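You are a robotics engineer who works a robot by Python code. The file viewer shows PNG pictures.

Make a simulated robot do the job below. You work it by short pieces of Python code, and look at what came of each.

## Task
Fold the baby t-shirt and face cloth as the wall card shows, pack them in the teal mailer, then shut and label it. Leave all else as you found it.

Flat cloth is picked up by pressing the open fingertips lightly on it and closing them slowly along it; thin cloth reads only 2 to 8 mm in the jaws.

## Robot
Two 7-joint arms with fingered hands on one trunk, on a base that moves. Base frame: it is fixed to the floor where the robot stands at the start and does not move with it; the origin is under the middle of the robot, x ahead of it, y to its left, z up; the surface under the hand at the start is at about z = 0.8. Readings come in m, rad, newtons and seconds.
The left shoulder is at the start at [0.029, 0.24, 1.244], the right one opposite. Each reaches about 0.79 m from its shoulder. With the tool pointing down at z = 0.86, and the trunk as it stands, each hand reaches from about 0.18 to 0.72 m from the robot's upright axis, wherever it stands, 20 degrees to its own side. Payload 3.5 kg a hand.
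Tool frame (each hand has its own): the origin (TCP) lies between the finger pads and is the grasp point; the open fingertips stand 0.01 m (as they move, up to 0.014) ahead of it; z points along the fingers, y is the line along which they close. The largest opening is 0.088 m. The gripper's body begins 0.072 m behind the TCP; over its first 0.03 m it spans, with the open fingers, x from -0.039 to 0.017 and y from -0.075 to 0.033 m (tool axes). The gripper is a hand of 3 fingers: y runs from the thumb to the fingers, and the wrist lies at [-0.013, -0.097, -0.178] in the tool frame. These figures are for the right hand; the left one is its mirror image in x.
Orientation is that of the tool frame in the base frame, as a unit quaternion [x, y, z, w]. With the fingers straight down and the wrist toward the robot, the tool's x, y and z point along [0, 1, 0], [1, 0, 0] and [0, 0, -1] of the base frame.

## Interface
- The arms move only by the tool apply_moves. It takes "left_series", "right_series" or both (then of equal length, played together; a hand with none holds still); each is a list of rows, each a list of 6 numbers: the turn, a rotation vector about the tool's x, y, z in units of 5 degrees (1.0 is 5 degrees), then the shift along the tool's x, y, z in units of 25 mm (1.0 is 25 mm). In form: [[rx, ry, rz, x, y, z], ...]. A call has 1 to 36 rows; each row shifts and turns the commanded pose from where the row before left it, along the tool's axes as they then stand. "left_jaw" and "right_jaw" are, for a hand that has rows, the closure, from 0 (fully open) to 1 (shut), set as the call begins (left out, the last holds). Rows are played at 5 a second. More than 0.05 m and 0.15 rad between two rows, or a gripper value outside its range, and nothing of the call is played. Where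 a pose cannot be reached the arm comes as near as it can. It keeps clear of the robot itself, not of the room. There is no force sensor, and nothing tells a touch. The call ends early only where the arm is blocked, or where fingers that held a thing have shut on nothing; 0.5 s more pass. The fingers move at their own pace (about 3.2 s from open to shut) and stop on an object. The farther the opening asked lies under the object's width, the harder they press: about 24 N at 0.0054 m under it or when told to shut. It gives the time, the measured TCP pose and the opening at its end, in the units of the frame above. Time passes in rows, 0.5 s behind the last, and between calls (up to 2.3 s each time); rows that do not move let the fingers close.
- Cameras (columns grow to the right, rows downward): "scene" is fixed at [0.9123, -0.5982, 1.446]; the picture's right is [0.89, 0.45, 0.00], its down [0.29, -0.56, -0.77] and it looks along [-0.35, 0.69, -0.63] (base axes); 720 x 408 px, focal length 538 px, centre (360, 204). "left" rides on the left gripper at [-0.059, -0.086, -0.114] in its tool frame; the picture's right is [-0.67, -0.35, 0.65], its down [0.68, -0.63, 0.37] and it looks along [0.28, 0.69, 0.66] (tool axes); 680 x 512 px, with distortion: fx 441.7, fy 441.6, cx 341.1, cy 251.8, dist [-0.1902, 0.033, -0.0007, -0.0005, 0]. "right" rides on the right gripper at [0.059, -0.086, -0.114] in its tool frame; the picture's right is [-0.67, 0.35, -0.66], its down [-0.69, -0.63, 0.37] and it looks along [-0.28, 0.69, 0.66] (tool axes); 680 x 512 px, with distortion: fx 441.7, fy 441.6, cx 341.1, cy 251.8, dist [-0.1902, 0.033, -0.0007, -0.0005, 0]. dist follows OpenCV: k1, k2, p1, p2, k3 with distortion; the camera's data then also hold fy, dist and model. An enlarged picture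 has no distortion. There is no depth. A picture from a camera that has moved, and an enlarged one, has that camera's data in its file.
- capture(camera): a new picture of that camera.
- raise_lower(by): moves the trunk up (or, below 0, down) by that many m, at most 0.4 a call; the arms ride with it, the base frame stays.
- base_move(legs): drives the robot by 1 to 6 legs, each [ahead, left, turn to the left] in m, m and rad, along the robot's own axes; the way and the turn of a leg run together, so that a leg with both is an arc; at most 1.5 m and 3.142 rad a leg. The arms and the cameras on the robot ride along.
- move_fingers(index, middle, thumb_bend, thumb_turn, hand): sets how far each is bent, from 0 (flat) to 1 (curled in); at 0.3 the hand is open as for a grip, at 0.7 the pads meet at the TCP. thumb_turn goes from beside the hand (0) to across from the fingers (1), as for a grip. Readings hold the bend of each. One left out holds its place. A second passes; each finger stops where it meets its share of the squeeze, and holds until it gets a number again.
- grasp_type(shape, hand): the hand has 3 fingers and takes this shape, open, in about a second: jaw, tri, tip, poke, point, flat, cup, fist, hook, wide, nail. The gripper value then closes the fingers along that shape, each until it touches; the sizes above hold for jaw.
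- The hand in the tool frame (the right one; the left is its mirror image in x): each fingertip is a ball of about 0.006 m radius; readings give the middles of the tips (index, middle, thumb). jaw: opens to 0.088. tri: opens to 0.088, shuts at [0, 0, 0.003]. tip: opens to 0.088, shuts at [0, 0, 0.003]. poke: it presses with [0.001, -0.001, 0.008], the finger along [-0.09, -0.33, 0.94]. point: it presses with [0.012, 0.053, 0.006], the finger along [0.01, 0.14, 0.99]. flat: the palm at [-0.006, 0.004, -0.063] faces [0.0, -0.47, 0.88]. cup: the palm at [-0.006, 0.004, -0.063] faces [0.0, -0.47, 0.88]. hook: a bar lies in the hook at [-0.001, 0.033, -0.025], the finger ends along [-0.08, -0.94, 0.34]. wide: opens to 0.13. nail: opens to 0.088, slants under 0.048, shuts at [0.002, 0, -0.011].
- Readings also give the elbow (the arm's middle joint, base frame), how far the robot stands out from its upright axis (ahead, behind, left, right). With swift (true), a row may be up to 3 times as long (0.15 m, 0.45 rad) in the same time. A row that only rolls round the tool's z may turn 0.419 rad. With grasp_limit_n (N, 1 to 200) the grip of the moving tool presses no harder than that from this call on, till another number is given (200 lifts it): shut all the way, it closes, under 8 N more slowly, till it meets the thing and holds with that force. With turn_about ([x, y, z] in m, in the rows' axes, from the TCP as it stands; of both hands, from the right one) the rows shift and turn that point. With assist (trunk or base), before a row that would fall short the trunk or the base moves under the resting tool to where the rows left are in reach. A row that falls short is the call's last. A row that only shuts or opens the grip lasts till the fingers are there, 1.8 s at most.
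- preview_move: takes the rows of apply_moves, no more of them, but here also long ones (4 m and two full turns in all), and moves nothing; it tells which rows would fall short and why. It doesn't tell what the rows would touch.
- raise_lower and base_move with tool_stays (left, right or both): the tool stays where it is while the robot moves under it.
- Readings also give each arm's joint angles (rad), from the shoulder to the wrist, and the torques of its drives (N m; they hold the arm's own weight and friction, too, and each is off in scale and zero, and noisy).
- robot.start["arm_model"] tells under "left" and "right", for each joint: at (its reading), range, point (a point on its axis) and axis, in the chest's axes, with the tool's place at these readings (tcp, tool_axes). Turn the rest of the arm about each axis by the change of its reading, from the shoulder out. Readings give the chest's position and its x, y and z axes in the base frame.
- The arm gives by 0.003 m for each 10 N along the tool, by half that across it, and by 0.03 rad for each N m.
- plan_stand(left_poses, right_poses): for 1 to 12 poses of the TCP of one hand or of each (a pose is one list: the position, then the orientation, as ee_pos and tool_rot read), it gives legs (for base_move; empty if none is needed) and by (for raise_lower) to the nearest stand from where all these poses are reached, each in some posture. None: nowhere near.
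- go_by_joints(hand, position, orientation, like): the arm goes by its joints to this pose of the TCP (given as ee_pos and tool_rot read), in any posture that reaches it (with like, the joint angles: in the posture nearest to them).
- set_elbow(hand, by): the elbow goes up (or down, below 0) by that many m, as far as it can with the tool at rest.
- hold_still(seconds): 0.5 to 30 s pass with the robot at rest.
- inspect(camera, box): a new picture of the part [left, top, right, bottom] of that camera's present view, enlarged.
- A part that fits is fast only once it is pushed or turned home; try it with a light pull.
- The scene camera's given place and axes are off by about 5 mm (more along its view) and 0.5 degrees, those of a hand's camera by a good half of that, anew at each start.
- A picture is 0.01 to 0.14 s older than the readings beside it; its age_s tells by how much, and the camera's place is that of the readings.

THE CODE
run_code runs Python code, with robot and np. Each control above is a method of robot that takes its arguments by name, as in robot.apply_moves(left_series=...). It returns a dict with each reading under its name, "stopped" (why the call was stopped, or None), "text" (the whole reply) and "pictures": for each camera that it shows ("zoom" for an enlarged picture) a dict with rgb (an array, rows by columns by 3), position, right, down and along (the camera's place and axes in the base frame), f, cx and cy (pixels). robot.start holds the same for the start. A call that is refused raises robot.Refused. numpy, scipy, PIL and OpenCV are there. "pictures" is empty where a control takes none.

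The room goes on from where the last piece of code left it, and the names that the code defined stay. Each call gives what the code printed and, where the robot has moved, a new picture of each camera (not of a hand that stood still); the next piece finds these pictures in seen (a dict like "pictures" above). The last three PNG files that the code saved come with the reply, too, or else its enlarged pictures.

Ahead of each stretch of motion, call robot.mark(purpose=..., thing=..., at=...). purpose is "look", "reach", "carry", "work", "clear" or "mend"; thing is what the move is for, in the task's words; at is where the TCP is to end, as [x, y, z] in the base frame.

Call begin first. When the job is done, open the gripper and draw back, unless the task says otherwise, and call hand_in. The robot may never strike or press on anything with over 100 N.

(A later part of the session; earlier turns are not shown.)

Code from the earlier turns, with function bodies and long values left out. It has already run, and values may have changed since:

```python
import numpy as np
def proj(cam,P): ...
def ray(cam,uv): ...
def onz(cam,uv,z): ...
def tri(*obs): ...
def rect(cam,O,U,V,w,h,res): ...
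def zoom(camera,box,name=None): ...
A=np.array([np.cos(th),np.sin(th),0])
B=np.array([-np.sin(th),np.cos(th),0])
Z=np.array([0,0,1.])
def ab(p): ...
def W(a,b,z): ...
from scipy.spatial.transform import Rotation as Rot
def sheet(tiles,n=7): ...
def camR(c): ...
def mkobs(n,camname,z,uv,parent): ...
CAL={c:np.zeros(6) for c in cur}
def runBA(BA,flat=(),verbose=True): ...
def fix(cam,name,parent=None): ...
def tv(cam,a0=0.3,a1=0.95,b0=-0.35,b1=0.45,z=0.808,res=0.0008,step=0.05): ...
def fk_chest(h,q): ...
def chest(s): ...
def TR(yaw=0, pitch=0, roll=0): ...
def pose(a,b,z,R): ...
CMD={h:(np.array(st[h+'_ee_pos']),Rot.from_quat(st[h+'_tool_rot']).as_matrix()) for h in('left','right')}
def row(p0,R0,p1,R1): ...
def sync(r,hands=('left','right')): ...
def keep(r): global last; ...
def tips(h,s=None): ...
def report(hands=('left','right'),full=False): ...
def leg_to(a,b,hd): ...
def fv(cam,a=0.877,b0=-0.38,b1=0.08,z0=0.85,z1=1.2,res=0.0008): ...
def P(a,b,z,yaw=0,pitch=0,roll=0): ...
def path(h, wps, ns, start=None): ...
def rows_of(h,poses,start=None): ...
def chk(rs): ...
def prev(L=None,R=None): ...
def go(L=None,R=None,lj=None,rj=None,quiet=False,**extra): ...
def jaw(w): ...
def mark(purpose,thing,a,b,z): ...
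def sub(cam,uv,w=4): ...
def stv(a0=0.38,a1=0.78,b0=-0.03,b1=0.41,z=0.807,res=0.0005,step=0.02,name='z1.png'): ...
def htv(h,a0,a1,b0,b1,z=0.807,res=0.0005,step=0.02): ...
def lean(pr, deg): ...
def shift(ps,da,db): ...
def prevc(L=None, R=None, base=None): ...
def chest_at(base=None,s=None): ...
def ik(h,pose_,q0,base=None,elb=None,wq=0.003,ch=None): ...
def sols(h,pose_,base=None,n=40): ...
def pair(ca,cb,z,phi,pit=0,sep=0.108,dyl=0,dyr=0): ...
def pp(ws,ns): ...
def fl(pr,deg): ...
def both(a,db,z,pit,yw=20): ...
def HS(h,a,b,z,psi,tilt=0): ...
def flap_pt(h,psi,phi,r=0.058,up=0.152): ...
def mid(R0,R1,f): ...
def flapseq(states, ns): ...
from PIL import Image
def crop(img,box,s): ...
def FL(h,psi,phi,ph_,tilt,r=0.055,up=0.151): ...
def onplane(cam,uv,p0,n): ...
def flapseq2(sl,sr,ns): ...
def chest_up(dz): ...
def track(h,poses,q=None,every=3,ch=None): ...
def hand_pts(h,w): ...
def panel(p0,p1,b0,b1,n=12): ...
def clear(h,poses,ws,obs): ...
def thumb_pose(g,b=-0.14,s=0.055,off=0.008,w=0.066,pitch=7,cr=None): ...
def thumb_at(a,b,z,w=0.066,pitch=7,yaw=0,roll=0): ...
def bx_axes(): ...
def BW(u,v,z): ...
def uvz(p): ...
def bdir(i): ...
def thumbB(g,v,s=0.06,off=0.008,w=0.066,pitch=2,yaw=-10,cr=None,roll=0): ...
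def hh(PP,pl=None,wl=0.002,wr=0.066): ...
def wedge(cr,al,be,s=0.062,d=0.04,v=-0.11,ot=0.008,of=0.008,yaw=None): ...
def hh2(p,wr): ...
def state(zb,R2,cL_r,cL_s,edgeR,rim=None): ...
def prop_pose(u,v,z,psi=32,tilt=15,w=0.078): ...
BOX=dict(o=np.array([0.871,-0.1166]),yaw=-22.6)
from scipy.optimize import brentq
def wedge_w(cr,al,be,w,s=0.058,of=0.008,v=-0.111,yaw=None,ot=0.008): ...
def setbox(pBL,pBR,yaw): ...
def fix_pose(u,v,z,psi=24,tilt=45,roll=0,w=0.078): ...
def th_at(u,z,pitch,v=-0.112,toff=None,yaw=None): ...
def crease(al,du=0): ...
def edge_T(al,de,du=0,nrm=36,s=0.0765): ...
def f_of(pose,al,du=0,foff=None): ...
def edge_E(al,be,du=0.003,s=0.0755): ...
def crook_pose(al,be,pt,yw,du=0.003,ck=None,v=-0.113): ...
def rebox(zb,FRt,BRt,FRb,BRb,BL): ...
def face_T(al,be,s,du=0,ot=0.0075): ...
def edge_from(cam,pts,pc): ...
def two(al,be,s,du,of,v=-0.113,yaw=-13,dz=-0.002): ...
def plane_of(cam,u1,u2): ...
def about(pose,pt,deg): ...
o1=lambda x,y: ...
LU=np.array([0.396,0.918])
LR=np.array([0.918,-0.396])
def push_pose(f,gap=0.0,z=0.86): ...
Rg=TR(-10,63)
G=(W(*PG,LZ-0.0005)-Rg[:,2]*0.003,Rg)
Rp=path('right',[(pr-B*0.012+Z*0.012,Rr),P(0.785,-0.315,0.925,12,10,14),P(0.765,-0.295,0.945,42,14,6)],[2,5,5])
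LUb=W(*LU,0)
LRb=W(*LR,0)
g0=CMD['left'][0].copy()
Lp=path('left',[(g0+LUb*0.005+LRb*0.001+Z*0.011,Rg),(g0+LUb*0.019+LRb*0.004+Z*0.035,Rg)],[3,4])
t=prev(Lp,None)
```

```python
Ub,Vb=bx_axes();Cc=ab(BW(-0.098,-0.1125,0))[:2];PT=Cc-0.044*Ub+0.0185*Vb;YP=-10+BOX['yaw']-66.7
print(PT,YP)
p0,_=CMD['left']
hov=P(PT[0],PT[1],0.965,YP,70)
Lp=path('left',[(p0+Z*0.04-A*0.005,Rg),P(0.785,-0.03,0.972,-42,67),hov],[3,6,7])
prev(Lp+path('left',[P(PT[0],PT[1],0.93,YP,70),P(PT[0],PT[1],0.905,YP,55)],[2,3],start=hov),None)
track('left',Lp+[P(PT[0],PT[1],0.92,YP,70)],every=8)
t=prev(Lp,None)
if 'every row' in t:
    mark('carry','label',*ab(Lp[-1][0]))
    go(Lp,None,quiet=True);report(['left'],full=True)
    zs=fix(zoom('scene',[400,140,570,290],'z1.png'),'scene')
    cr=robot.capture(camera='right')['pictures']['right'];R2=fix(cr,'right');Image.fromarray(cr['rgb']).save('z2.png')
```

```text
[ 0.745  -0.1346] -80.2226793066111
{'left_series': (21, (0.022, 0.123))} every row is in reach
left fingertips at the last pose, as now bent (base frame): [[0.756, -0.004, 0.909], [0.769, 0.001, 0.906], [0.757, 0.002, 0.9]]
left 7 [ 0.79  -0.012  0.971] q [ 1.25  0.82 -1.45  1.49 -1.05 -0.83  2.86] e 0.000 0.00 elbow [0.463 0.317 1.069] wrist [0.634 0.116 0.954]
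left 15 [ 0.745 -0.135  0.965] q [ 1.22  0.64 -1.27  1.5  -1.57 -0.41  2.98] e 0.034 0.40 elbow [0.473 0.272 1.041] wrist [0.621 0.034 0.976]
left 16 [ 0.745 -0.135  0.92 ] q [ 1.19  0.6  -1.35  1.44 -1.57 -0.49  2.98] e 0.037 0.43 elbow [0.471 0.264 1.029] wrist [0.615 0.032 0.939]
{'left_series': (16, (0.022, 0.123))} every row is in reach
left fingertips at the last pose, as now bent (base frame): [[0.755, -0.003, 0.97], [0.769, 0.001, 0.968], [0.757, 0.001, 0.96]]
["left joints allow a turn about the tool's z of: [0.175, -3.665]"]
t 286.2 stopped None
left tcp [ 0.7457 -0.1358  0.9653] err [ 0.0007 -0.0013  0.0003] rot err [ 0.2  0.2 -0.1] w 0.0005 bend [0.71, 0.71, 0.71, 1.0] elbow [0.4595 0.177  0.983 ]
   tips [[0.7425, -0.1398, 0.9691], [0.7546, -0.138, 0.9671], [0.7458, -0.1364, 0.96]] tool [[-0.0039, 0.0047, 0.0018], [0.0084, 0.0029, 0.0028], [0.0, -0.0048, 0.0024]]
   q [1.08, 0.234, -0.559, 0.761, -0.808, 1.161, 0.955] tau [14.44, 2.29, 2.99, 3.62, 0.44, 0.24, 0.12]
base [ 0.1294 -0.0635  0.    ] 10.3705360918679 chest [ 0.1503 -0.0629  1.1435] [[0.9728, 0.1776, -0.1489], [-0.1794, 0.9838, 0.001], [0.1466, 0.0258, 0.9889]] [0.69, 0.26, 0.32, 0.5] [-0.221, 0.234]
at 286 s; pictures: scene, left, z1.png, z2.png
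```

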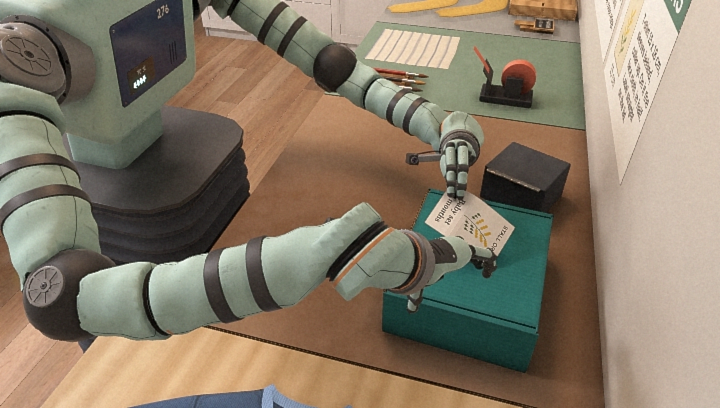

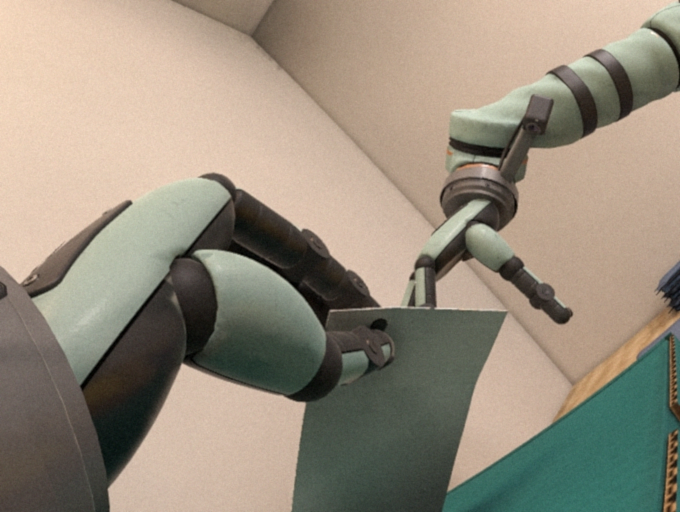

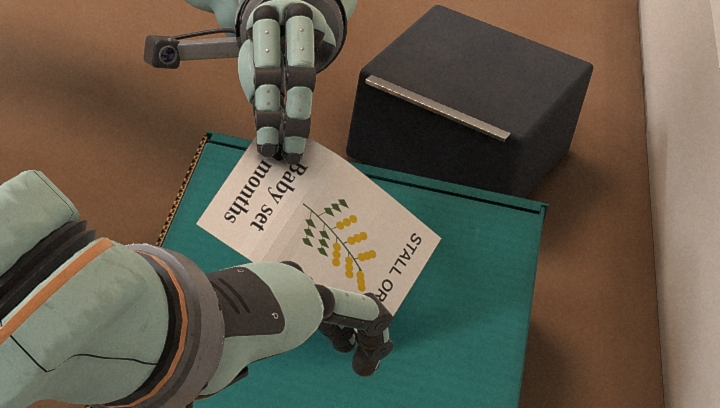

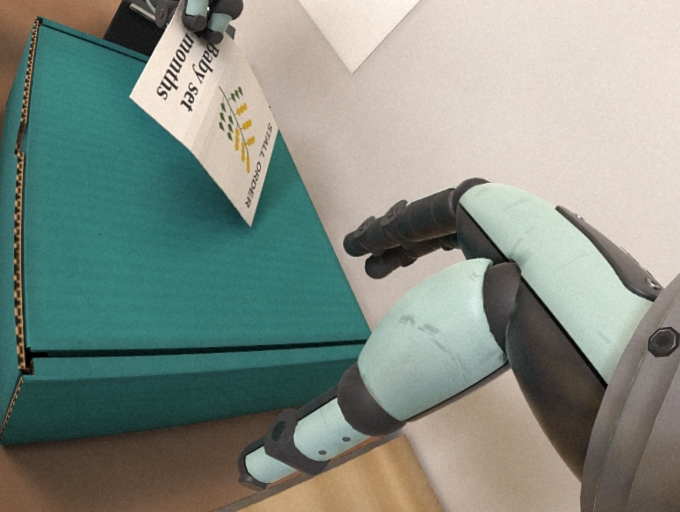

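```python
L2=fix(seen['left'],'left')
zr=fix(zoom('right',[110,0,320,240],'z3.png'),'right',cr)
BRp,e=tri((R2,(131,97)),(zs,(197,223)),(L2,(506,311)));print('BR',uvz(BRp),e)
TLp,e=tri((R2,(277,124)),(zs,(441,238)));print('TL',uvz(TLp),e)
o,d=ray(L2,(329,310));ts=np.linspace(0.03,0.2,341);ps=o+ts[:,None]*d;dd=np.linalg.norm(ps-BRp,axis=1);i=np.where(np.diff(np.sign(dd-0.0748)))[0];print('BL',[(uvz(ps[k]),proj(zs,ps[k]).round(0),proj(R2,ps[k]).round(0)) for k in i])
o,d=ray(R2,(251,226));ts=np.linspace(0.1,0.35,501);ps=o+ts[:,None]*d
for nm,q,l in(('fromTL',TLp,0.075),('fromBR',BRp,0.114)):
    dd=np.linalg.norm(ps-q,axis=1);i=np.where(np.diff(np.sign(dd-l)))[0];print('TR',nm,[uvz(ps[k]) for k in i])
print(uvz(W(*PT,0.965)))
```

```text
BR [-0.1694 -0.1434  0.9445] [0.0014, 0.0018, 0.0005]
TL [-0.0501 -0.0839  0.923 ] [0.0002, 0.0002]
BL [(array([-0.1473, -0.0787,  0.9748]), array([275., 117.]), array([189., -12.])), (array([-0.1188, -0.1155,  0.9917]), array([319., 144.]), array([272.,  20.]))]
TR fromTL [array([-0.0666, -0.1466,  0.8852]), array([-0.0395, -0.1201,  0.8582])]
TR fromBR [array([-0.0704, -0.1503,  0.8889])]
[-0.142 -0.094  0.965]
at 286 s; pictures: z3.png
```

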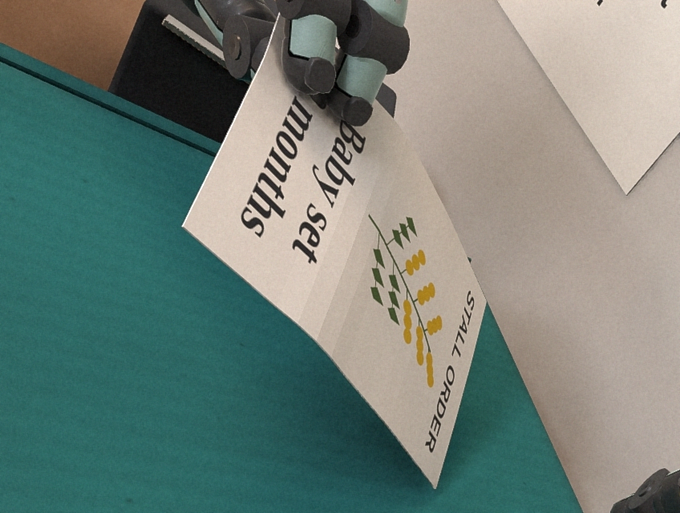

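```python
def LP(u,v,z,yaw,pitch,roll=0):
    R=TR(yaw,pitch,roll);return (BW(u,v,z)-R[:,2]*0.003,R)
print(uvz(CMD['left'][0]+CMD['left'][1][:,2]*0.003))
h1=LP(-0.125,-0.112,0.974,-67.5,69)
Lp=path('left',[LP(-0.137,-0.101,0.975,-76,70),h1],[2,3])
prev(Lp+path('left',[LP(-0.131,-0.104,0.945,-67.5,65),LP(-0.136,-0.098,0.92,-67.5,60)],[3,3],start=h1),None)
t=prev(Lp,None)
if 'every row' in t:
    go(Lp,None,quiet=True);report(['left'],full=True)
    zs=fix(zoom('scene',[400,140,570,290],'z1.png'),'scene')
    cr=robot.capture(camera='right')['pictures']['right'];R2=fix(cr,'right');Image.fromarray(cr['rgb']).save('z2.png')
```

```text
[-0.1414 -0.0967  0.964 ]
{'left_series': (11, (0.011, 0.059))} every row is in reach
left fingertips at the last pose, as now bent (base frame): [[0.762, -0.005, 0.925], [0.773, 0.002, 0.923], [0.762, 0.001, 0.917]]
{'left_series': (5, (0.007, 0.059))} every row is in reach
left fingertips at the last pose, as now bent (base frame): [[0.774, -0.017, 0.98], [0.785, -0.01, 0.977], [0.775, -0.012, 0.97]]
["left joints allow a turn about the tool's z of: [0.698, -2.967]"]
t 287.5 stopped None
left tcp [ 0.7603 -0.1518  0.9761] err [ 0.0004 -0.0008  0.001 ] rot err [-0.1  0.   0. ] w 0.0005 bend [0.71, 0.71, 0.71, 1.0] elbow [0.4408 0.1804 0.958 ]
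   tips [[0.758, -0.1564, 0.9798], [0.7694, -0.152, 0.9778], [0.7605, -0.1523, 0.9708]] tool [[-0.0039, 0.0047, 0.0018], [0.0084, 0.0029, 0.0028], [0.0, -0.0048, 0.0024]]
   q [0.983, 0.211, -0.508, 1.004, -0.789, 0.745, 1.091] tau [13.86, 0.93, 3.38, 3.64, 0.4, 0.28, 0.09]
base [ 0.1294 -0.0635  0.    ] 10.3705360918679 chest [ 0.1501 -0.0628  1.1435] [[0.9728, 0.1776, -0.1487], [-0.1795, 0.9838, 0.001], [0.1464, 0.0257, 0.9889]] [0.69, 0.26, 0.32, 0.5] [-0.221, 0.234]
at 287 s; pictures: scene, left, z1.png, z2.png
```

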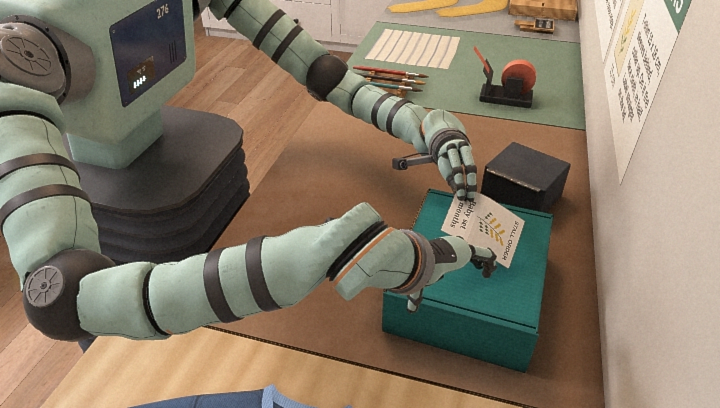

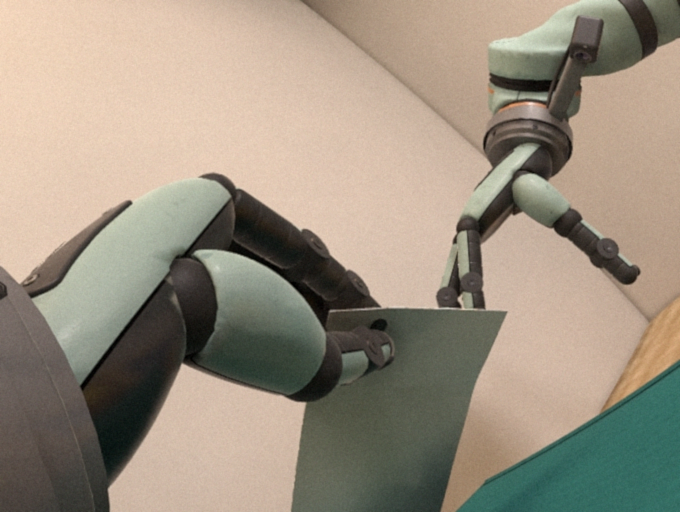

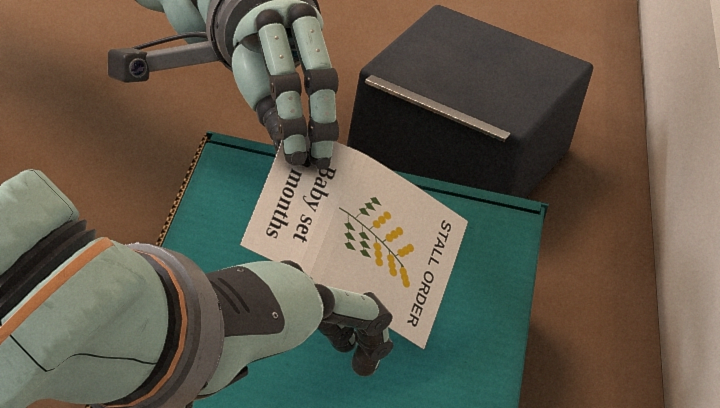

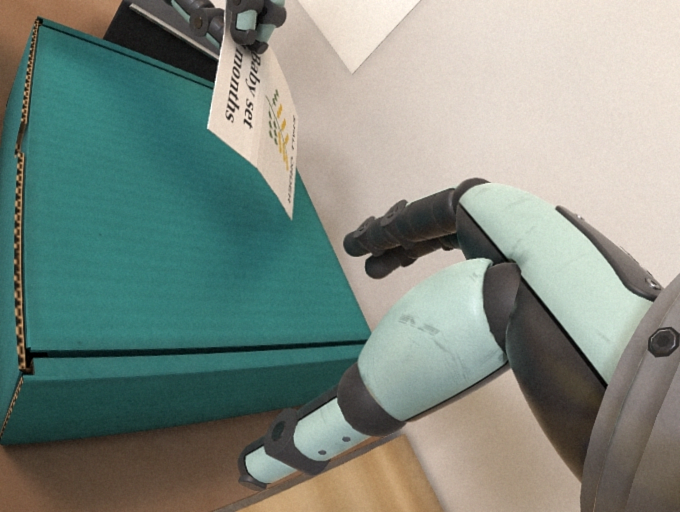

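```python
L2=fix(seen['left'],'left')
BRp,e=tri((R2,(208,127)),(zs,(240,244)),(L2,(507,312)));print('BR',uvz(BRp),e)
TLp,e=tri((R2,(298,113)),(zs,(467,222)));print('TL',uvz(TLp),e)
TRp,e=tri((R2,(292,219)),(zs,(424,348)));print('TR',uvz(TRp),e)
o,d=ray(L2,(329,310));ts=np.linspace(0.03,0.2,341);ps=o+ts[:,None]*d;dd=np.linalg.norm(ps-BRp,axis=1);i=np.where(np.diff(np.sign(dd-0.0748)))[0];BLp=ps[i[0]];print('BL',uvz(BLp))
pin=W(*((np.array(tips('left')[0])+np.array(tips('left')[1]))/4+np.array(tips('left')[2])/2));print('pinch',uvz(pin))
print([round(float(np.linalg.norm(a_-b_)),4) for a_,b_ in [(TLp,TRp),(BRp,TRp),(BLp,TLp),(pin,TRp),(pin,TLp),(pin,BRp),(pin,BLp)]])
lo=uvz((TLp+TRp)/2)-uvz((BLp+BRp)/2);wi=uvz((BRp+TRp)/2)-uvz((BLp+TLp)/2);n=np.cross(wi,lo);n/=np.linalg.norm(n)
Q=Rot.align_vectors([[0,0,1]],[n])[0];print('tilt',np.degrees(np.arccos(n[2])),'flat yaw',np.degrees(np.arctan2(*Q.apply(lo)[[1,0]])))
print('lid top',[uvz(tri((R2,a_),(zs,b_))[0]) for a_,b_ in [((41,24),(208,140)),((268,110),(543,213))]])
```

```text
BR [-0.1429 -0.1629  0.9546] [0.0014, 0.0018, 0.0009]
TL [-0.0392 -0.0805  0.9352] [0.0005, 0.0005]
TR [-0.0465 -0.1489  0.902 ] [0.0008, 0.0008]
BL [-0.136  -0.0948  0.9853]
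pinch [-0.1238 -0.1116  0.9748]
[0.0763, 0.1107, 0.1099, 0.1126, 0.0985, 0.0583, 0.0232]
tilt 38.94481969434294 flat yaw 1.1840234144949695
lid top [array([-0.1967,  0.0043,  0.8834]), array([0.0042, 0.0065, 0.883 ])]
at 287 s; pictures: none, as the robot has not moved
```

```python
Lp=path('left',[LP(-0.125,-0.112,0.957,-67.7,68),LP(-0.135,-0.1035,0.940,-68,64.5),LP(-0.1415,-0.0965,0.921,-68,60)],[2,3,3])
t=prev(Lp,None)
if 'every row' in t:
    mark('carry','label',*ab(Lp[-1][0]))
    go(Lp,None,quiet=True);report(['left'],full=True)
    zs=fix(zoom('scene',[400,160,570,310],'z1.png'),'scene')
    cr=robot.capture(camera='right')['pictures']['right'];R2=fix(cr,'right')
    zr=fix(zoom('right',[100,40,340,270],'z2.png'),'right',cr)
```

```text
{'left_series': (8, (0.009, 0.031))} every row is in reach
left fingertips at the last pose, as now bent (base frame): [[0.756, -0.004, 0.926], [0.767, 0.003, 0.924], [0.757, 0.002, 0.918]]
["left joints allow a turn about the tool's z of: [1.047, -2.967]"]
t 289.5 stopped None
left tcp [ 0.7445 -0.1355  0.923 ] err [ 0.0001 -0.0008  0.0005] rot err [0.4 0.3 0. ] w 0.0005 bend [0.71, 0.71, 0.71, 1.0] elbow [0.4315 0.2075 0.949 ]
   tips [[0.7423, -0.1406, 0.9261], [0.7537, -0.1359, 0.9241], [0.7443, -0.1352, 0.9176]] tool [[-0.0039, 0.0047, 0.0018], [0.0084, 0.0029, 0.0028], [0.0, -0.0048, 0.0024]]
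   q [0.927, 0.297, -0.606, 1.086, -0.892, 0.674, 1.248] tau [13.04, 1.74, 3.42, 3.66, 0.32, 0.07, 0.12]
base [ 0.1294 -0.0635  0.    ] 10.3705360918679 chest [ 0.1501 -0.0628  1.1435] [[0.9728, 0.1776, -0.1487], [-0.1794, 0.9838, 0.001], [0.1464, 0.0257, 0.9889]] [0.69, 0.26, 0.35, 0.5] [-0.221, 0.234]
at 289 s; pictures: scene, left, z1.png, z2.png
```

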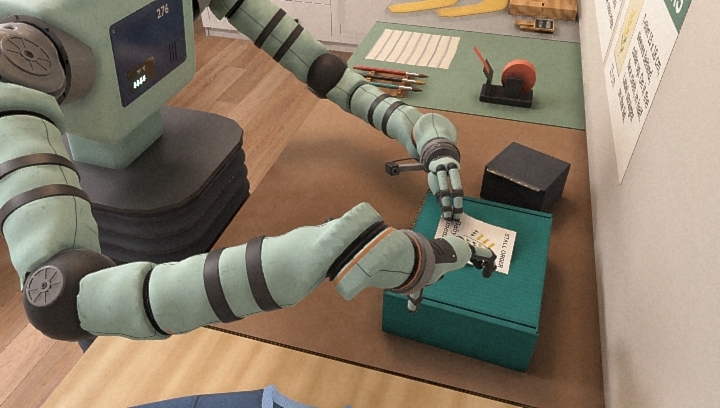

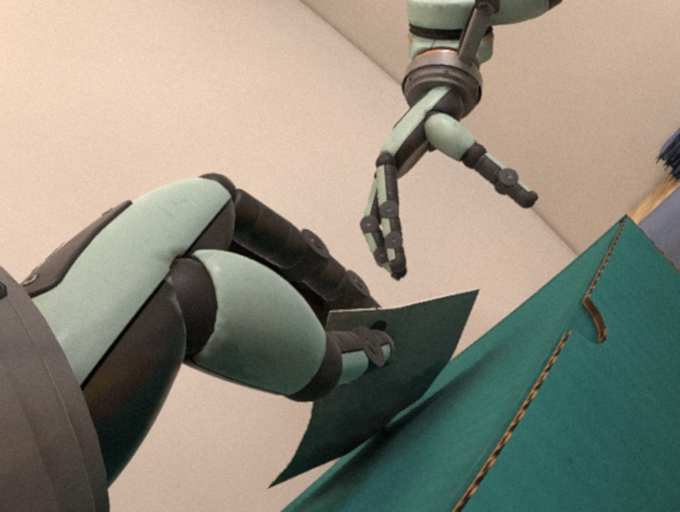

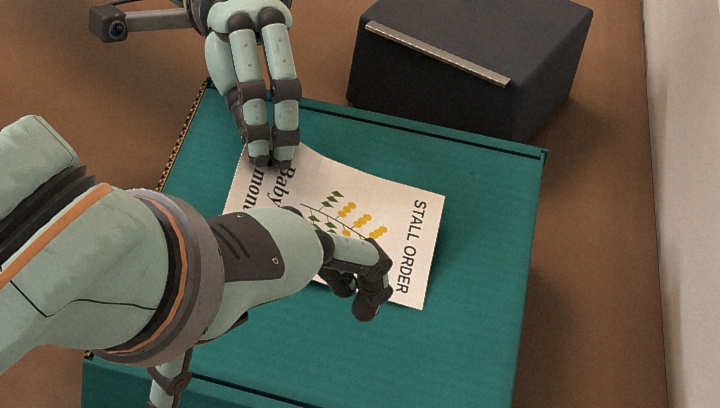

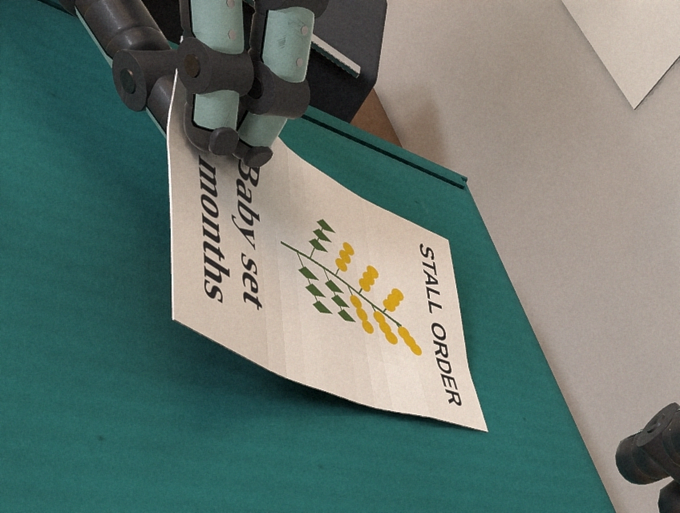

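```python
L2=fix(seen['left'],'left')
BRp,e=tri((zr,(173,319)),(L2,(479,290)));print('BR',uvz(BRp),e)
TLp,e=tri((zr,(449,240)),(zs,(445,196)),(L2,(269,487)));print('TL',uvz(TLp),e)
TRp,e=tri((zr,(488,431)),(zs,(422,309)));print('TR',uvz(TRp),e)
o,d=ray(L2,(329,310));ts=np.linspace(0.03,0.2,341);ps=o+ts[:,None]*d;dd=np.linalg.norm(ps-BRp,axis=1);i=np.where(np.diff(np.sign(dd-0.0745)))[0];BLp=ps[i[0]];print('BL',uvz(BLp))
for z in(0.885,0.887): print(z,[uvz(onz(zr,uv,z)) for uv in [(488,431),(430,419),(380,410)]],uvz(onz(zs,(422,309),z)),uvz(onz(zs,(385,301),z)))
print('lid back edge',[uvz(onz(zr,uv,0.885)) for uv in [(470,188),(613,512)]],'left gap',[uvz(onz(zs,uv,0.885)) for uv in [(300,106),(540,159)]])
```

```text
BR [-0.1533 -0.1527  0.9081] [0.0004, 0.0004]
TL [-0.0457 -0.0718  0.9024] [0.0009, 0.0017, 0.0014]
TR [-0.0455 -0.1468  0.8884] [0.0012, 0.0012]
BL [-0.1493 -0.0834  0.9358]
0.885 [array([-0.0426, -0.1451,  0.885 ]), array([-0.0661, -0.1449,  0.885 ]), array([-0.0843, -0.1454,  0.885 ])] [-0.0454 -0.1417  0.885 ] [-0.0644 -0.1425  0.885 ]
0.887 [array([-0.0449, -0.1471,  0.887 ]), array([-0.0681, -0.1469,  0.887 ]), array([-0.0861, -0.1473,  0.887 ])] [-0.0455 -0.1437  0.887 ] [-0.0644 -0.1446  0.887 ]
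lid back edge [array([0.0059, 0.0027, 0.885 ]), array([ 0.0043, -0.1726,  0.885 ])] left gap [array([-0.1396,  0.0038,  0.885 ]), array([0.0023, 0.003 , 0.885 ])]
at 289 s; pictures: none, as the robot has not moved
```

```python
def tipsR(w): return [np.array([0.0045,w/2+0.006,0.003]),np.array([-0.0095,w/2+0.0065,0.003]),np.array([0.0,-w/2-0.0065,0.0022])]
def press_pose(u,v,z,w,yaw=0,roll=15,pitch=None):
    # (u,v): middle between thumb and lowest finger; z: height of their centres
    tp=tipsR(w)
    def hs(pt):
        R=TR(BOX['yaw']+yaw,pt,roll);q=[R@x for x in tp];f=min(q[:2],key=lambda x:x[2]);return R,f,q[2]
    pt=brentq(lambda pt:hs(pt)[1][2]-hs(pt)[2][2],-25,25) if pitch is None else pitch
    R,f,th_=hs(pt);return (BW(u,v,z)-(f+th_)/2,R)
pp_=press_pose(-0.079,-0.134,0.8894,0.04,yaw=8,roll=15)
print([uvz(pp_[0]+pp_[1]@x) for x in tipsR(0.04)])
up_=(pp_[0]+Z*0.03-B*0.008,pp_[1])
Rp=path('right',[up_,(pp_[0]+Z*0.006,pp_[1]),pp_],[8,3,2])
print(hh(Rp,wl=0.0,wr=0.045))
t=prev(None,Rp)
if 'every row' in t:
    mark('work','label',*ab(pp_[0]))
    go(None,Rp,rj=jaw(0.04),quiet=True);report(['right'],full=True)
    print([uvz(W(*t_)) for t_ in tips('right')])
    cl=robot.capture(camera='left')['pictures']['left'];L2=fix(cl,'left')
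    zl=fix(zoom('left',[250,230,540,512],'z2.png'),'left',cl)
    zs=fix(zoom('scene',[400,160,570,310],'z1.png'),'scene')
```

```text
[array([-0.0547, -0.1215,  0.893 ]), array([-0.0521, -0.1347,  0.8894]), array([-0.1059, -0.1333,  0.8894])]
[0.119, 0.109, 0.098, 0.089, 0.074, 0.058, 0.045, 0.039, 0.036, 0.033, 0.028, 0.024, 0.023]
{'right_series': (13, (0.02, 0.116))} every row is in reach
right fingertips at the last pose, as now bent (base frame): [[0.87, -0.008, 0.898], [0.874, -0.021, 0.893], [0.775, -0.039, 0.891]]
["right joints allow a turn about the tool's z of: [1.396, -1.222]"]
t 292.6 stopped None
right tcp [ 0.805  -0.1745  0.898 ] err [0.0001 0.     0.0049] rot err [-0.1 -0.1 -0. ] w 0.0398 bend [0.52, 0.51, 0.52, 1.0] elbow [ 0.4634 -0.4002  1.028 ]
   tips [[0.83, -0.1668, 0.8976], [0.8321, -0.1807, 0.8946], [0.7789, -0.1748, 0.894]] tool [[0.005, 0.0254, 0.0034], [-0.0093, 0.0262, 0.0028], [0.0011, -0.0263, 0.0027]]
   q [1.124, 0.607, -0.714, 1.281, 1.138, -1.21, 1.065] tau [10.63, 4.42, 2.72, 1.05, -0.07, -0.34, 0.0]
base [ 0.1294 -0.0635  0.    ] 10.3705360918679 chest [ 0.1495 -0.0621  1.1436] [[0.9729, 0.1775, -0.1481], [-0.1794, 0.9838, 0.0004], [0.1458, 0.0262, 0.989]] [0.73, 0.26, 0.35, 0.42] [-0.221, 0.234]
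[array([-0.0552, -0.1209,  0.8976]), array([-0.0523, -0.1346,  0.8946]), array([-0.1058, -0.132 ,  0.894 ])]
at 293 s; pictures: scene, right, z2.png, z1.png
```

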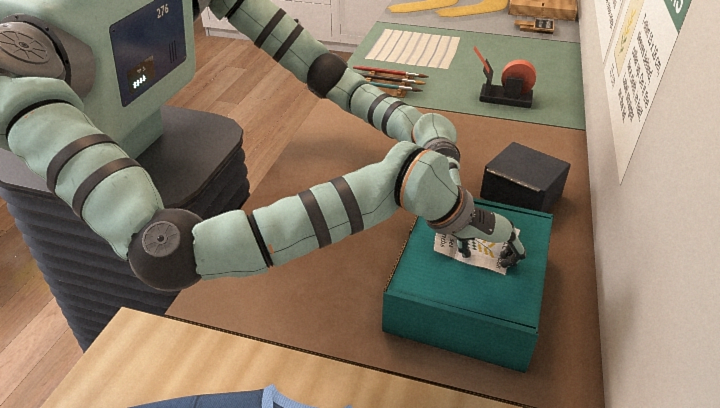

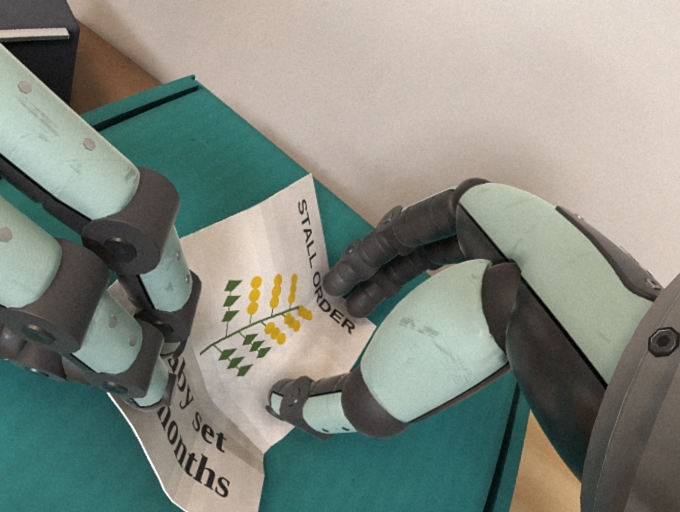

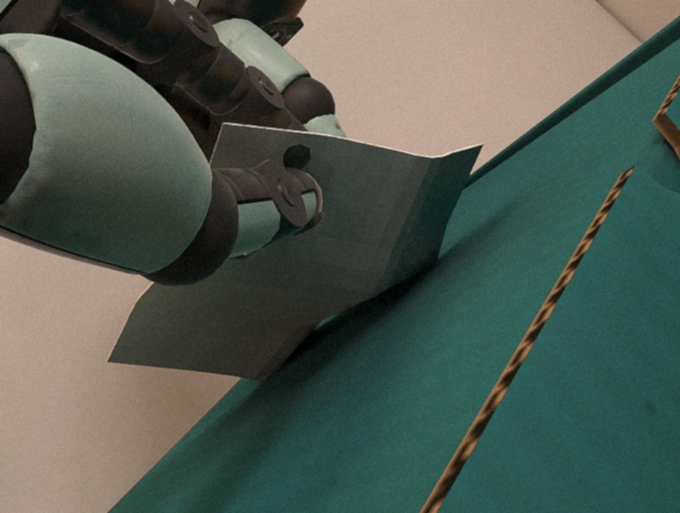

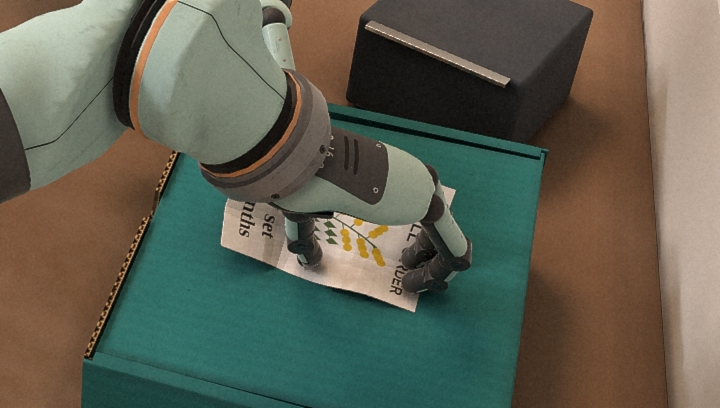

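```python
pl,Rl=CMD['left'];fh=Rl[:,2].copy();fh[2]=0;fh/=np.linalg.norm(fh)
Lp=path('left',[(pl-fh*0.003+Z*0.001,Rl),(pl-fh*0.04+Z*0.003,Rl),(pl-fh*0.085+Z*0.025,TR(-60,58))],[3,3,3])
pr,Rr=CMD['right'];Rp=[(pr+Z*0.0012,Rr)]+[(pr+Z*0.002,Rr)]*(len(Lp)-1)
t=prev(Lp,Rp)
if 'every row' in t:
    mark('clear','label',*ab(Lp[-1][0]))
    go(Lp,Rp,lj=jaw(0.02),quiet=True);report(full=True)
    print([uvz(W(*t_)) for t_ in tips('right')])
    zl=fix(zoom('left',[380,180,680,460],'z2.png'),'left',seen['left'])
    zs=fix(zoom('scene',[380,160,570,340],'z1.png'),'scene')
```

```text
{'left_series': (9, (0.02, 0.066)), 'right_series': (9, (0.001, 0.0))} every row is in reach
left fingertips at the last pose, as now bent (base frame): [[0.711, 0.067, 0.951], [0.721, 0.076, 0.949], [0.711, 0.075, 0.942]]
right fingertips at the last pose, as now bent (base frame): [[0.846, -0.014, 0.897], [0.851, -0.027, 0.894], [0.797, -0.031, 0.893]]
["left joints allow a turn about the tool's z of: [4.189, -2.618]", "right joints allow a turn about the tool's z of: [1.396, -1.222]"]
t 295.0 stopped None
left tcp [ 0.7126 -0.0562  0.948 ] err [-0.     -0.0003  0.0005] rot err [ 0.2 -0.2 -0.1] w 0.019 bend [0.61, 0.62, 0.62, 1.0] elbow [0.3957 0.3056 0.95  ]
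   tips [[0.7135, -0.0685, 0.96], [0.7258, -0.061, 0.9601], [0.7098, -0.0505, 0.9333]] tool [[-0.0054, 0.0161, 0.0031], [0.009, 0.016, 0.0027], [0.0005, -0.0158, 0.0025]]
   q [0.777, 0.611, -0.665, 1.559, -0.878, 0.342, 1.59] tau [11.23, 2.96, 5.2, 2.84, 0.21, 0.07, 0.06]
right tcp [ 0.8054 -0.174   0.897 ] err [0.0005 0.0006 0.0019] rot err [-0.1 -0.2 -0. ] w 0.0391 bend [0.52, 0.51, 0.52, 1.0] elbow [ 0.4634 -0.4002  1.028 ]
   tips [[0.8313, -0.166, 0.8969], [0.8325, -0.1801, 0.8936], [0.7787, -0.1753, 0.8922]] tool [[0.0053, 0.0264, 0.0032], [-0.0093, 0.0262, 0.0028], [-0.0001, -0.027, 0.0032]]
   q [1.124, 0.607, -0.716, 1.283, 1.136, -1.21, 1.066] tau [14.74, 5.28, 5.04, 2.51, -0.07, 0.29, 0.04]
base [ 0.1294 -0.0635  0.    ] 10.3705360918679 chest [ 0.1503 -0.0618  1.1435] [[0.9728, 0.1775, -0.1489], [-0.1795, 0.9838, 0.0001], [0.1465, 0.0266, 0.9889]] [0.73, 0.26, 0.44, 0.42] [-0.221, 0.234]
[array([-0.0539, -0.12  ,  0.8969]), array([-0.0519, -0.1341,  0.8936]), array([-0.1059, -0.1326,  0.8922])]
at 295 s; pictures: scene, left, z2.png, z1.png
```

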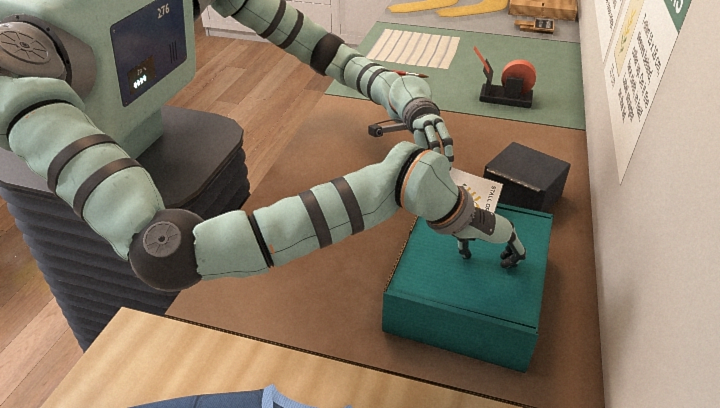

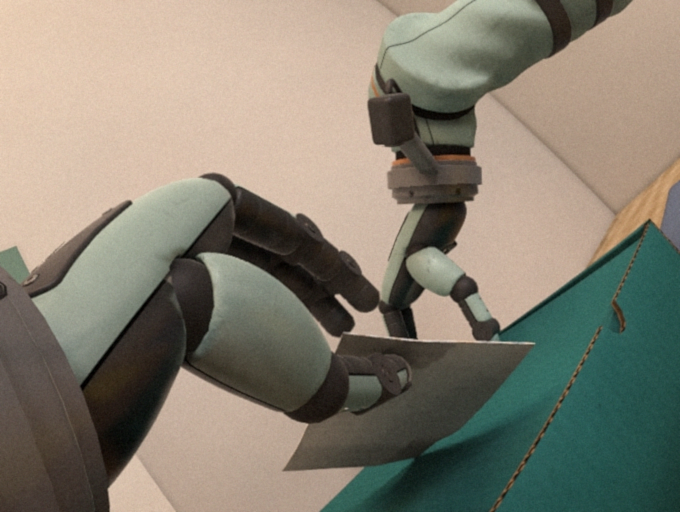

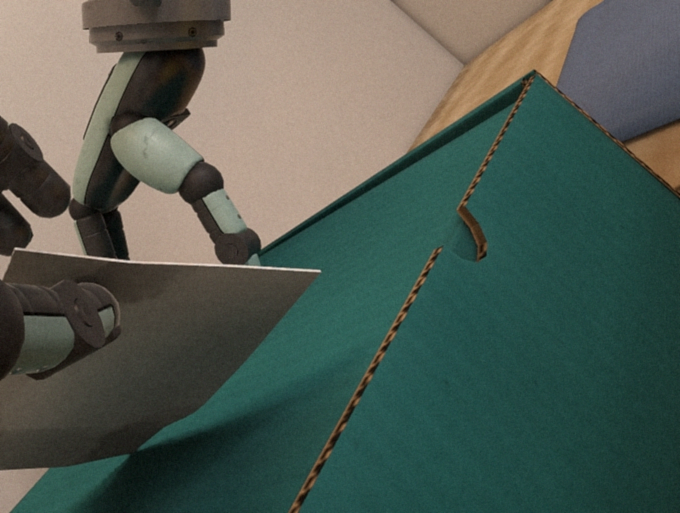

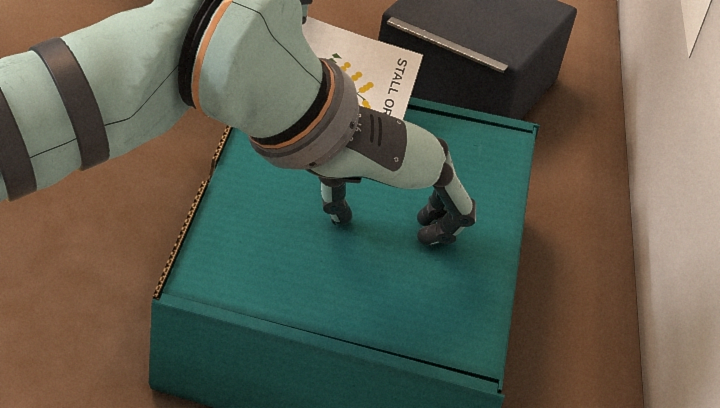

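```python
cr=robot.capture(camera='right')['pictures']['right'];R2=fix(cr,'right');Image.fromarray(cr['rgb']).save('z1.png')
zl=fix(zoom('left',[270,290,470,440],'z2.png'),'left',seen['left'])
zr=fix(zoom('right',[0,0,200,200],'z3.png'),'right',cr)
```

```text
at 295 s; pictures: z1.png, z2.png, z3.png
```

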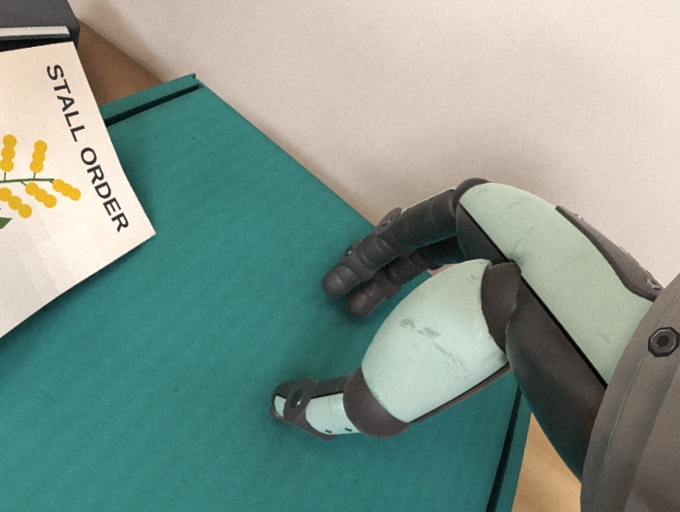

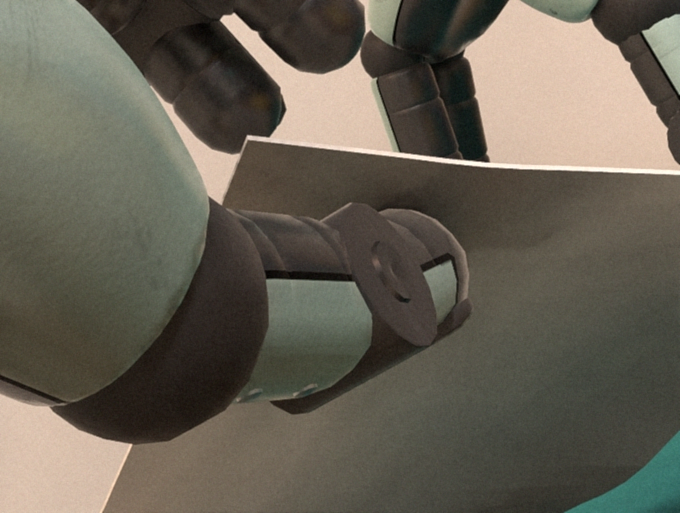

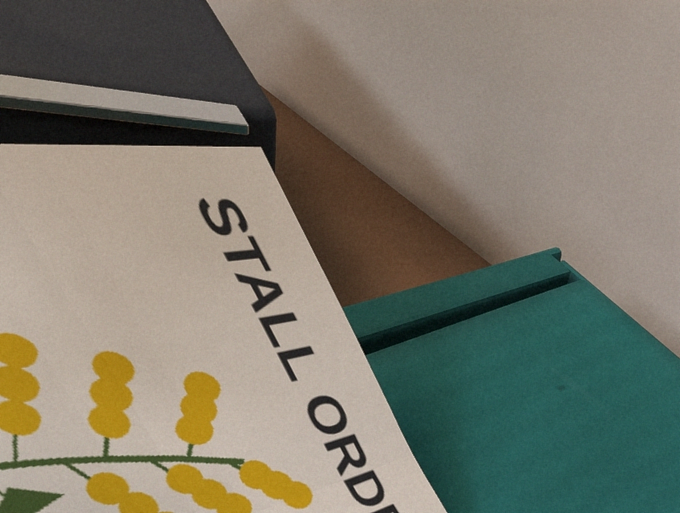

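```python
from PIL import Image
ps={}
for c in ['scene','left','right']:
    r=robot.capture(camera=c)
    ps[c]=r['pictures'][c]
    Image.fromarray(ps[c]['rgb']).save(f'/tmp/c_{c}.png')
report(['left','right'],True) if False else None
```

```text
at 295 s; pictures: c_scene.png, c_left.png, c_right.png
```

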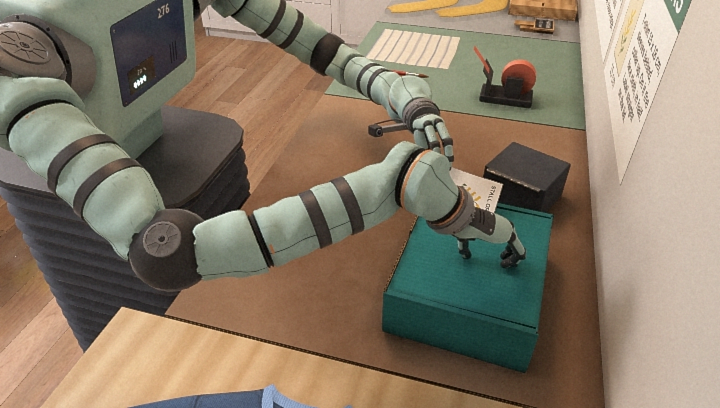

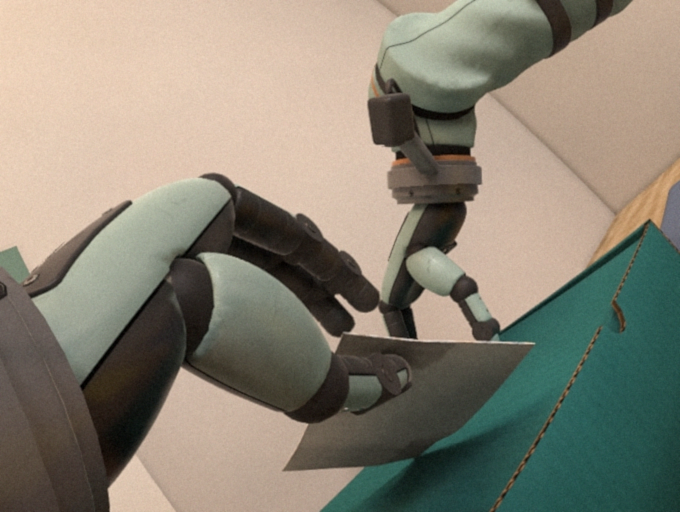

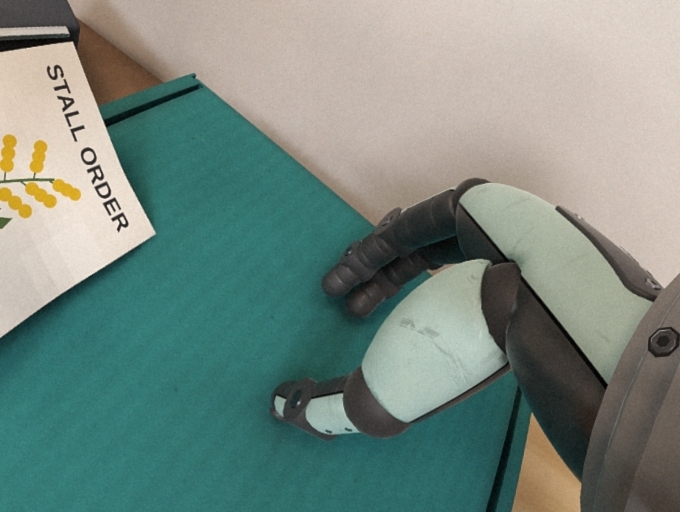

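```python
z1=zoom('left',[270,280,560,500],'/tmp/z1.png')
z2=zoom('scene',[420,130,540,230],'/tmp/z2.png')
z3=zoom('right',[0,20,220,350],'/tmp/z3.png')
report(('left','right'),True)
print(CAL.keys())
```

```text
t 295.0 stopped None
left tcp [ 0.7126 -0.0562  0.948 ] err [-0.     -0.0003  0.0005] rot err [ 0.2 -0.2 -0.1] w 0.019 bend [0.61, 0.62, 0.62, 1.0] elbow [0.3957 0.3056 0.95  ]
   tips [[0.7135, -0.0685, 0.96], [0.7258, -0.061, 0.9601], [0.7098, -0.0505, 0.9333]] tool [[-0.0054, 0.0161, 0.0031], [0.009, 0.016, 0.0027], [0.0005, -0.0158, 0.0025]]
   q [0.777, 0.611, -0.665, 1.559, -0.878, 0.342, 1.59] tau [11.23, 2.96, 5.2, 2.84, 0.21, 0.07, 0.06]
right tcp [ 0.8054 -0.174   0.897 ] err [0.0005 0.0006 0.0019] rot err [-0.1 -0.2 -0. ] w 0.0391 bend [0.52, 0.51, 0.52, 1.0] elbow [ 0.4634 -0.4002  1.028 ]
   tips [[0.8313, -0.166, 0.8969], [0.8325, -0.1801, 0.8936], [0.7787, -0.1753, 0.8922]] tool [[0.0053, 0.0264, 0.0032], [-0.0093, 0.0262, 0.0028], [-0.0001, -0.027, 0.0032]]
   q [1.124, 0.607, -0.716, 1.283, 1.136, -1.21, 1.066] tau [14.74, 5.28, 5.04, 2.51, -0.07, 0.29, 0.04]
base [ 0.1294 -0.0635  0.    ] 10.3705360918679 chest [ 0.1503 -0.0618  1.1435] [[0.9728, 0.1775, -0.1489], [-0.1795, 0.9838, 0.0001], [0.1465, 0.0266, 0.9889]] [0.73, 0.26, 0.44, 0.42] [-0.221, 0.234]
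dict_keys(['scene', 'left', 'right'])
at 295 s; pictures: z1.png, z2.png, z3.png
```

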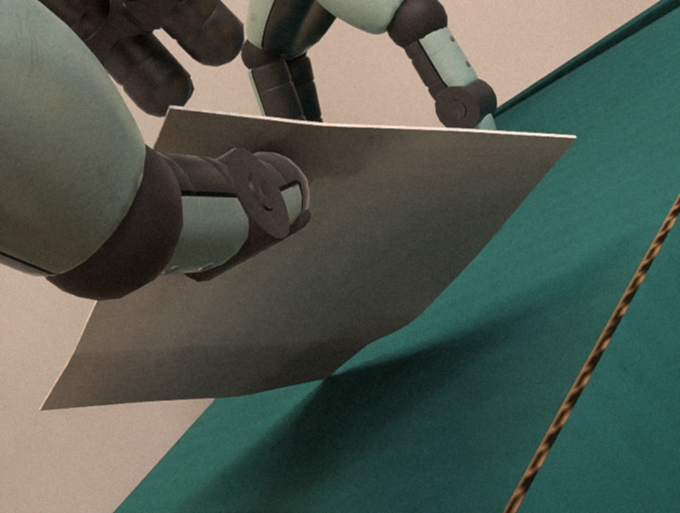

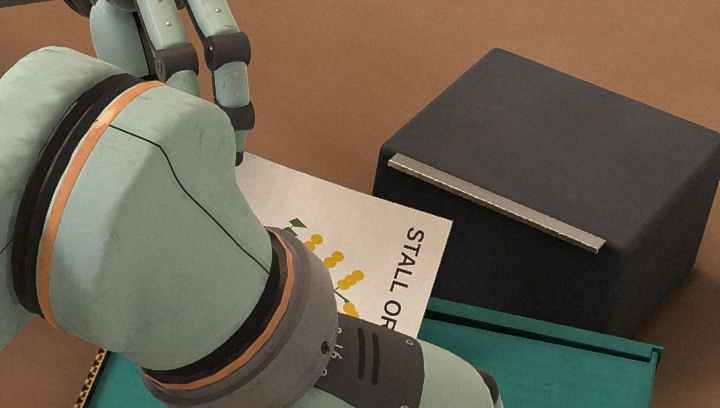

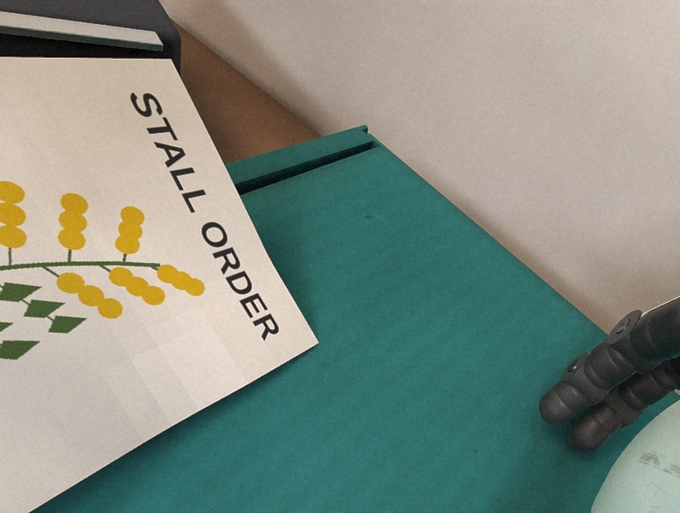

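```python
cL=fix(z1,'left',ps['left']);cS=fix(z2,'scene');cR=fix(z3,'right',ps['right'])
TLp,e=tri((cL,(41,409)),(cS,(453,221)),(cR,(172,59)));print('TL',uvz(TLp),e)
TRp=onz(cR,(318,344),0.8865);print('TR',uvz(TRp),np.linalg.norm(TRp-TLp))
# BL: on left ray, on scene left-edge plane
o,d1=ray(cS,(453,221));o,d2=ray(cS,(243,152));n=np.cross(d1,d2);n/=np.linalg.norm(n)
BLp=onplane(cL,(168,107),o,n);print('BL',uvz(BLp),np.linalg.norm(BLp-TLp))
o,d=ray(cL,(576,136))
for s in np.arange(0.13,0.22,0.005):
    q=o+d*s;print(round(s,3),uvz(q),round(np.linalg.norm(q-BLp),4),round(np.linalg.norm(q-TRp),4))
print('thumb',uvz(W(*tips('left')[2])),'idx',uvz(W(*tips('left')[0])),'mid',uvz(W(*tips('left')[1])))
pl,Rl=CMD['left']
for nme,q in(('TL',TLp),('BL',BLp),('TR',TRp)): print(nme,(Rl.T@(q-pl)).round(4))
```

```text
TL [-0.0816  0.007   0.9274] [0.0009, 0.0011, 0.0004]
TR [-0.0885 -0.0575  0.8865] 0.07662546155200733
BL [-0.1902 -0.0037  0.9522] 0.11192419413255415
0.13 [-0.2275 -0.0251  0.9129] 0.0582 0.1452
0.135 [-0.2243 -0.0289  0.9119] 0.0584 0.1412
0.14 [-0.2212 -0.0326  0.911 ] 0.0591 0.1373
0.145 [-0.2181 -0.0364  0.91  ] 0.0602 0.1334
0.15 [-0.215  -0.0402  0.909 ] 0.0617 0.1296
0.155 [-0.2118 -0.044   0.908 ] 0.0635 0.1259
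0.16 [-0.2087 -0.0477  0.9071] 0.0657 0.1224
0.165 [-0.2056 -0.0515  0.9061] 0.0681 0.1189
0.17 [-0.2024 -0.0553  0.9051] 0.0708 0.1155
0.175 [-0.1993 -0.0591  0.9041] 0.0738 0.1122
0.18 [-0.1962 -0.0628  0.9032] 0.077 0.1091
0.185 [-0.193  -0.0666  0.9022] 0.0804 0.1061
0.19 [-0.1899 -0.0704  0.9012] 0.0839 0.1033
0.195 [-0.1868 -0.0741  0.9003] 0.0876 0.1006
0.2 [-0.1836 -0.0779  0.8993] 0.0914 0.0982
0.205 [-0.1805 -0.0817  0.8983] 0.0953 0.0959
0.21 [-0.1774 -0.0855  0.8973] 0.0993 0.0938
0.215 [-0.1742 -0.0892  0.8964] 0.1034 0.092
thumb [-0.1823 -0.0122  0.9333] idx [-0.1775 -0.03    0.96  ] mid [-0.1657 -0.0218  0.9601]
TL [0.0949 0.0007 0.0391]
BL [-0.0016 -0.0053 -0.0173]
TR [ 0.0536 -0.0075  0.1031]
at 295 s; pictures: none, as the robot has not moved
```

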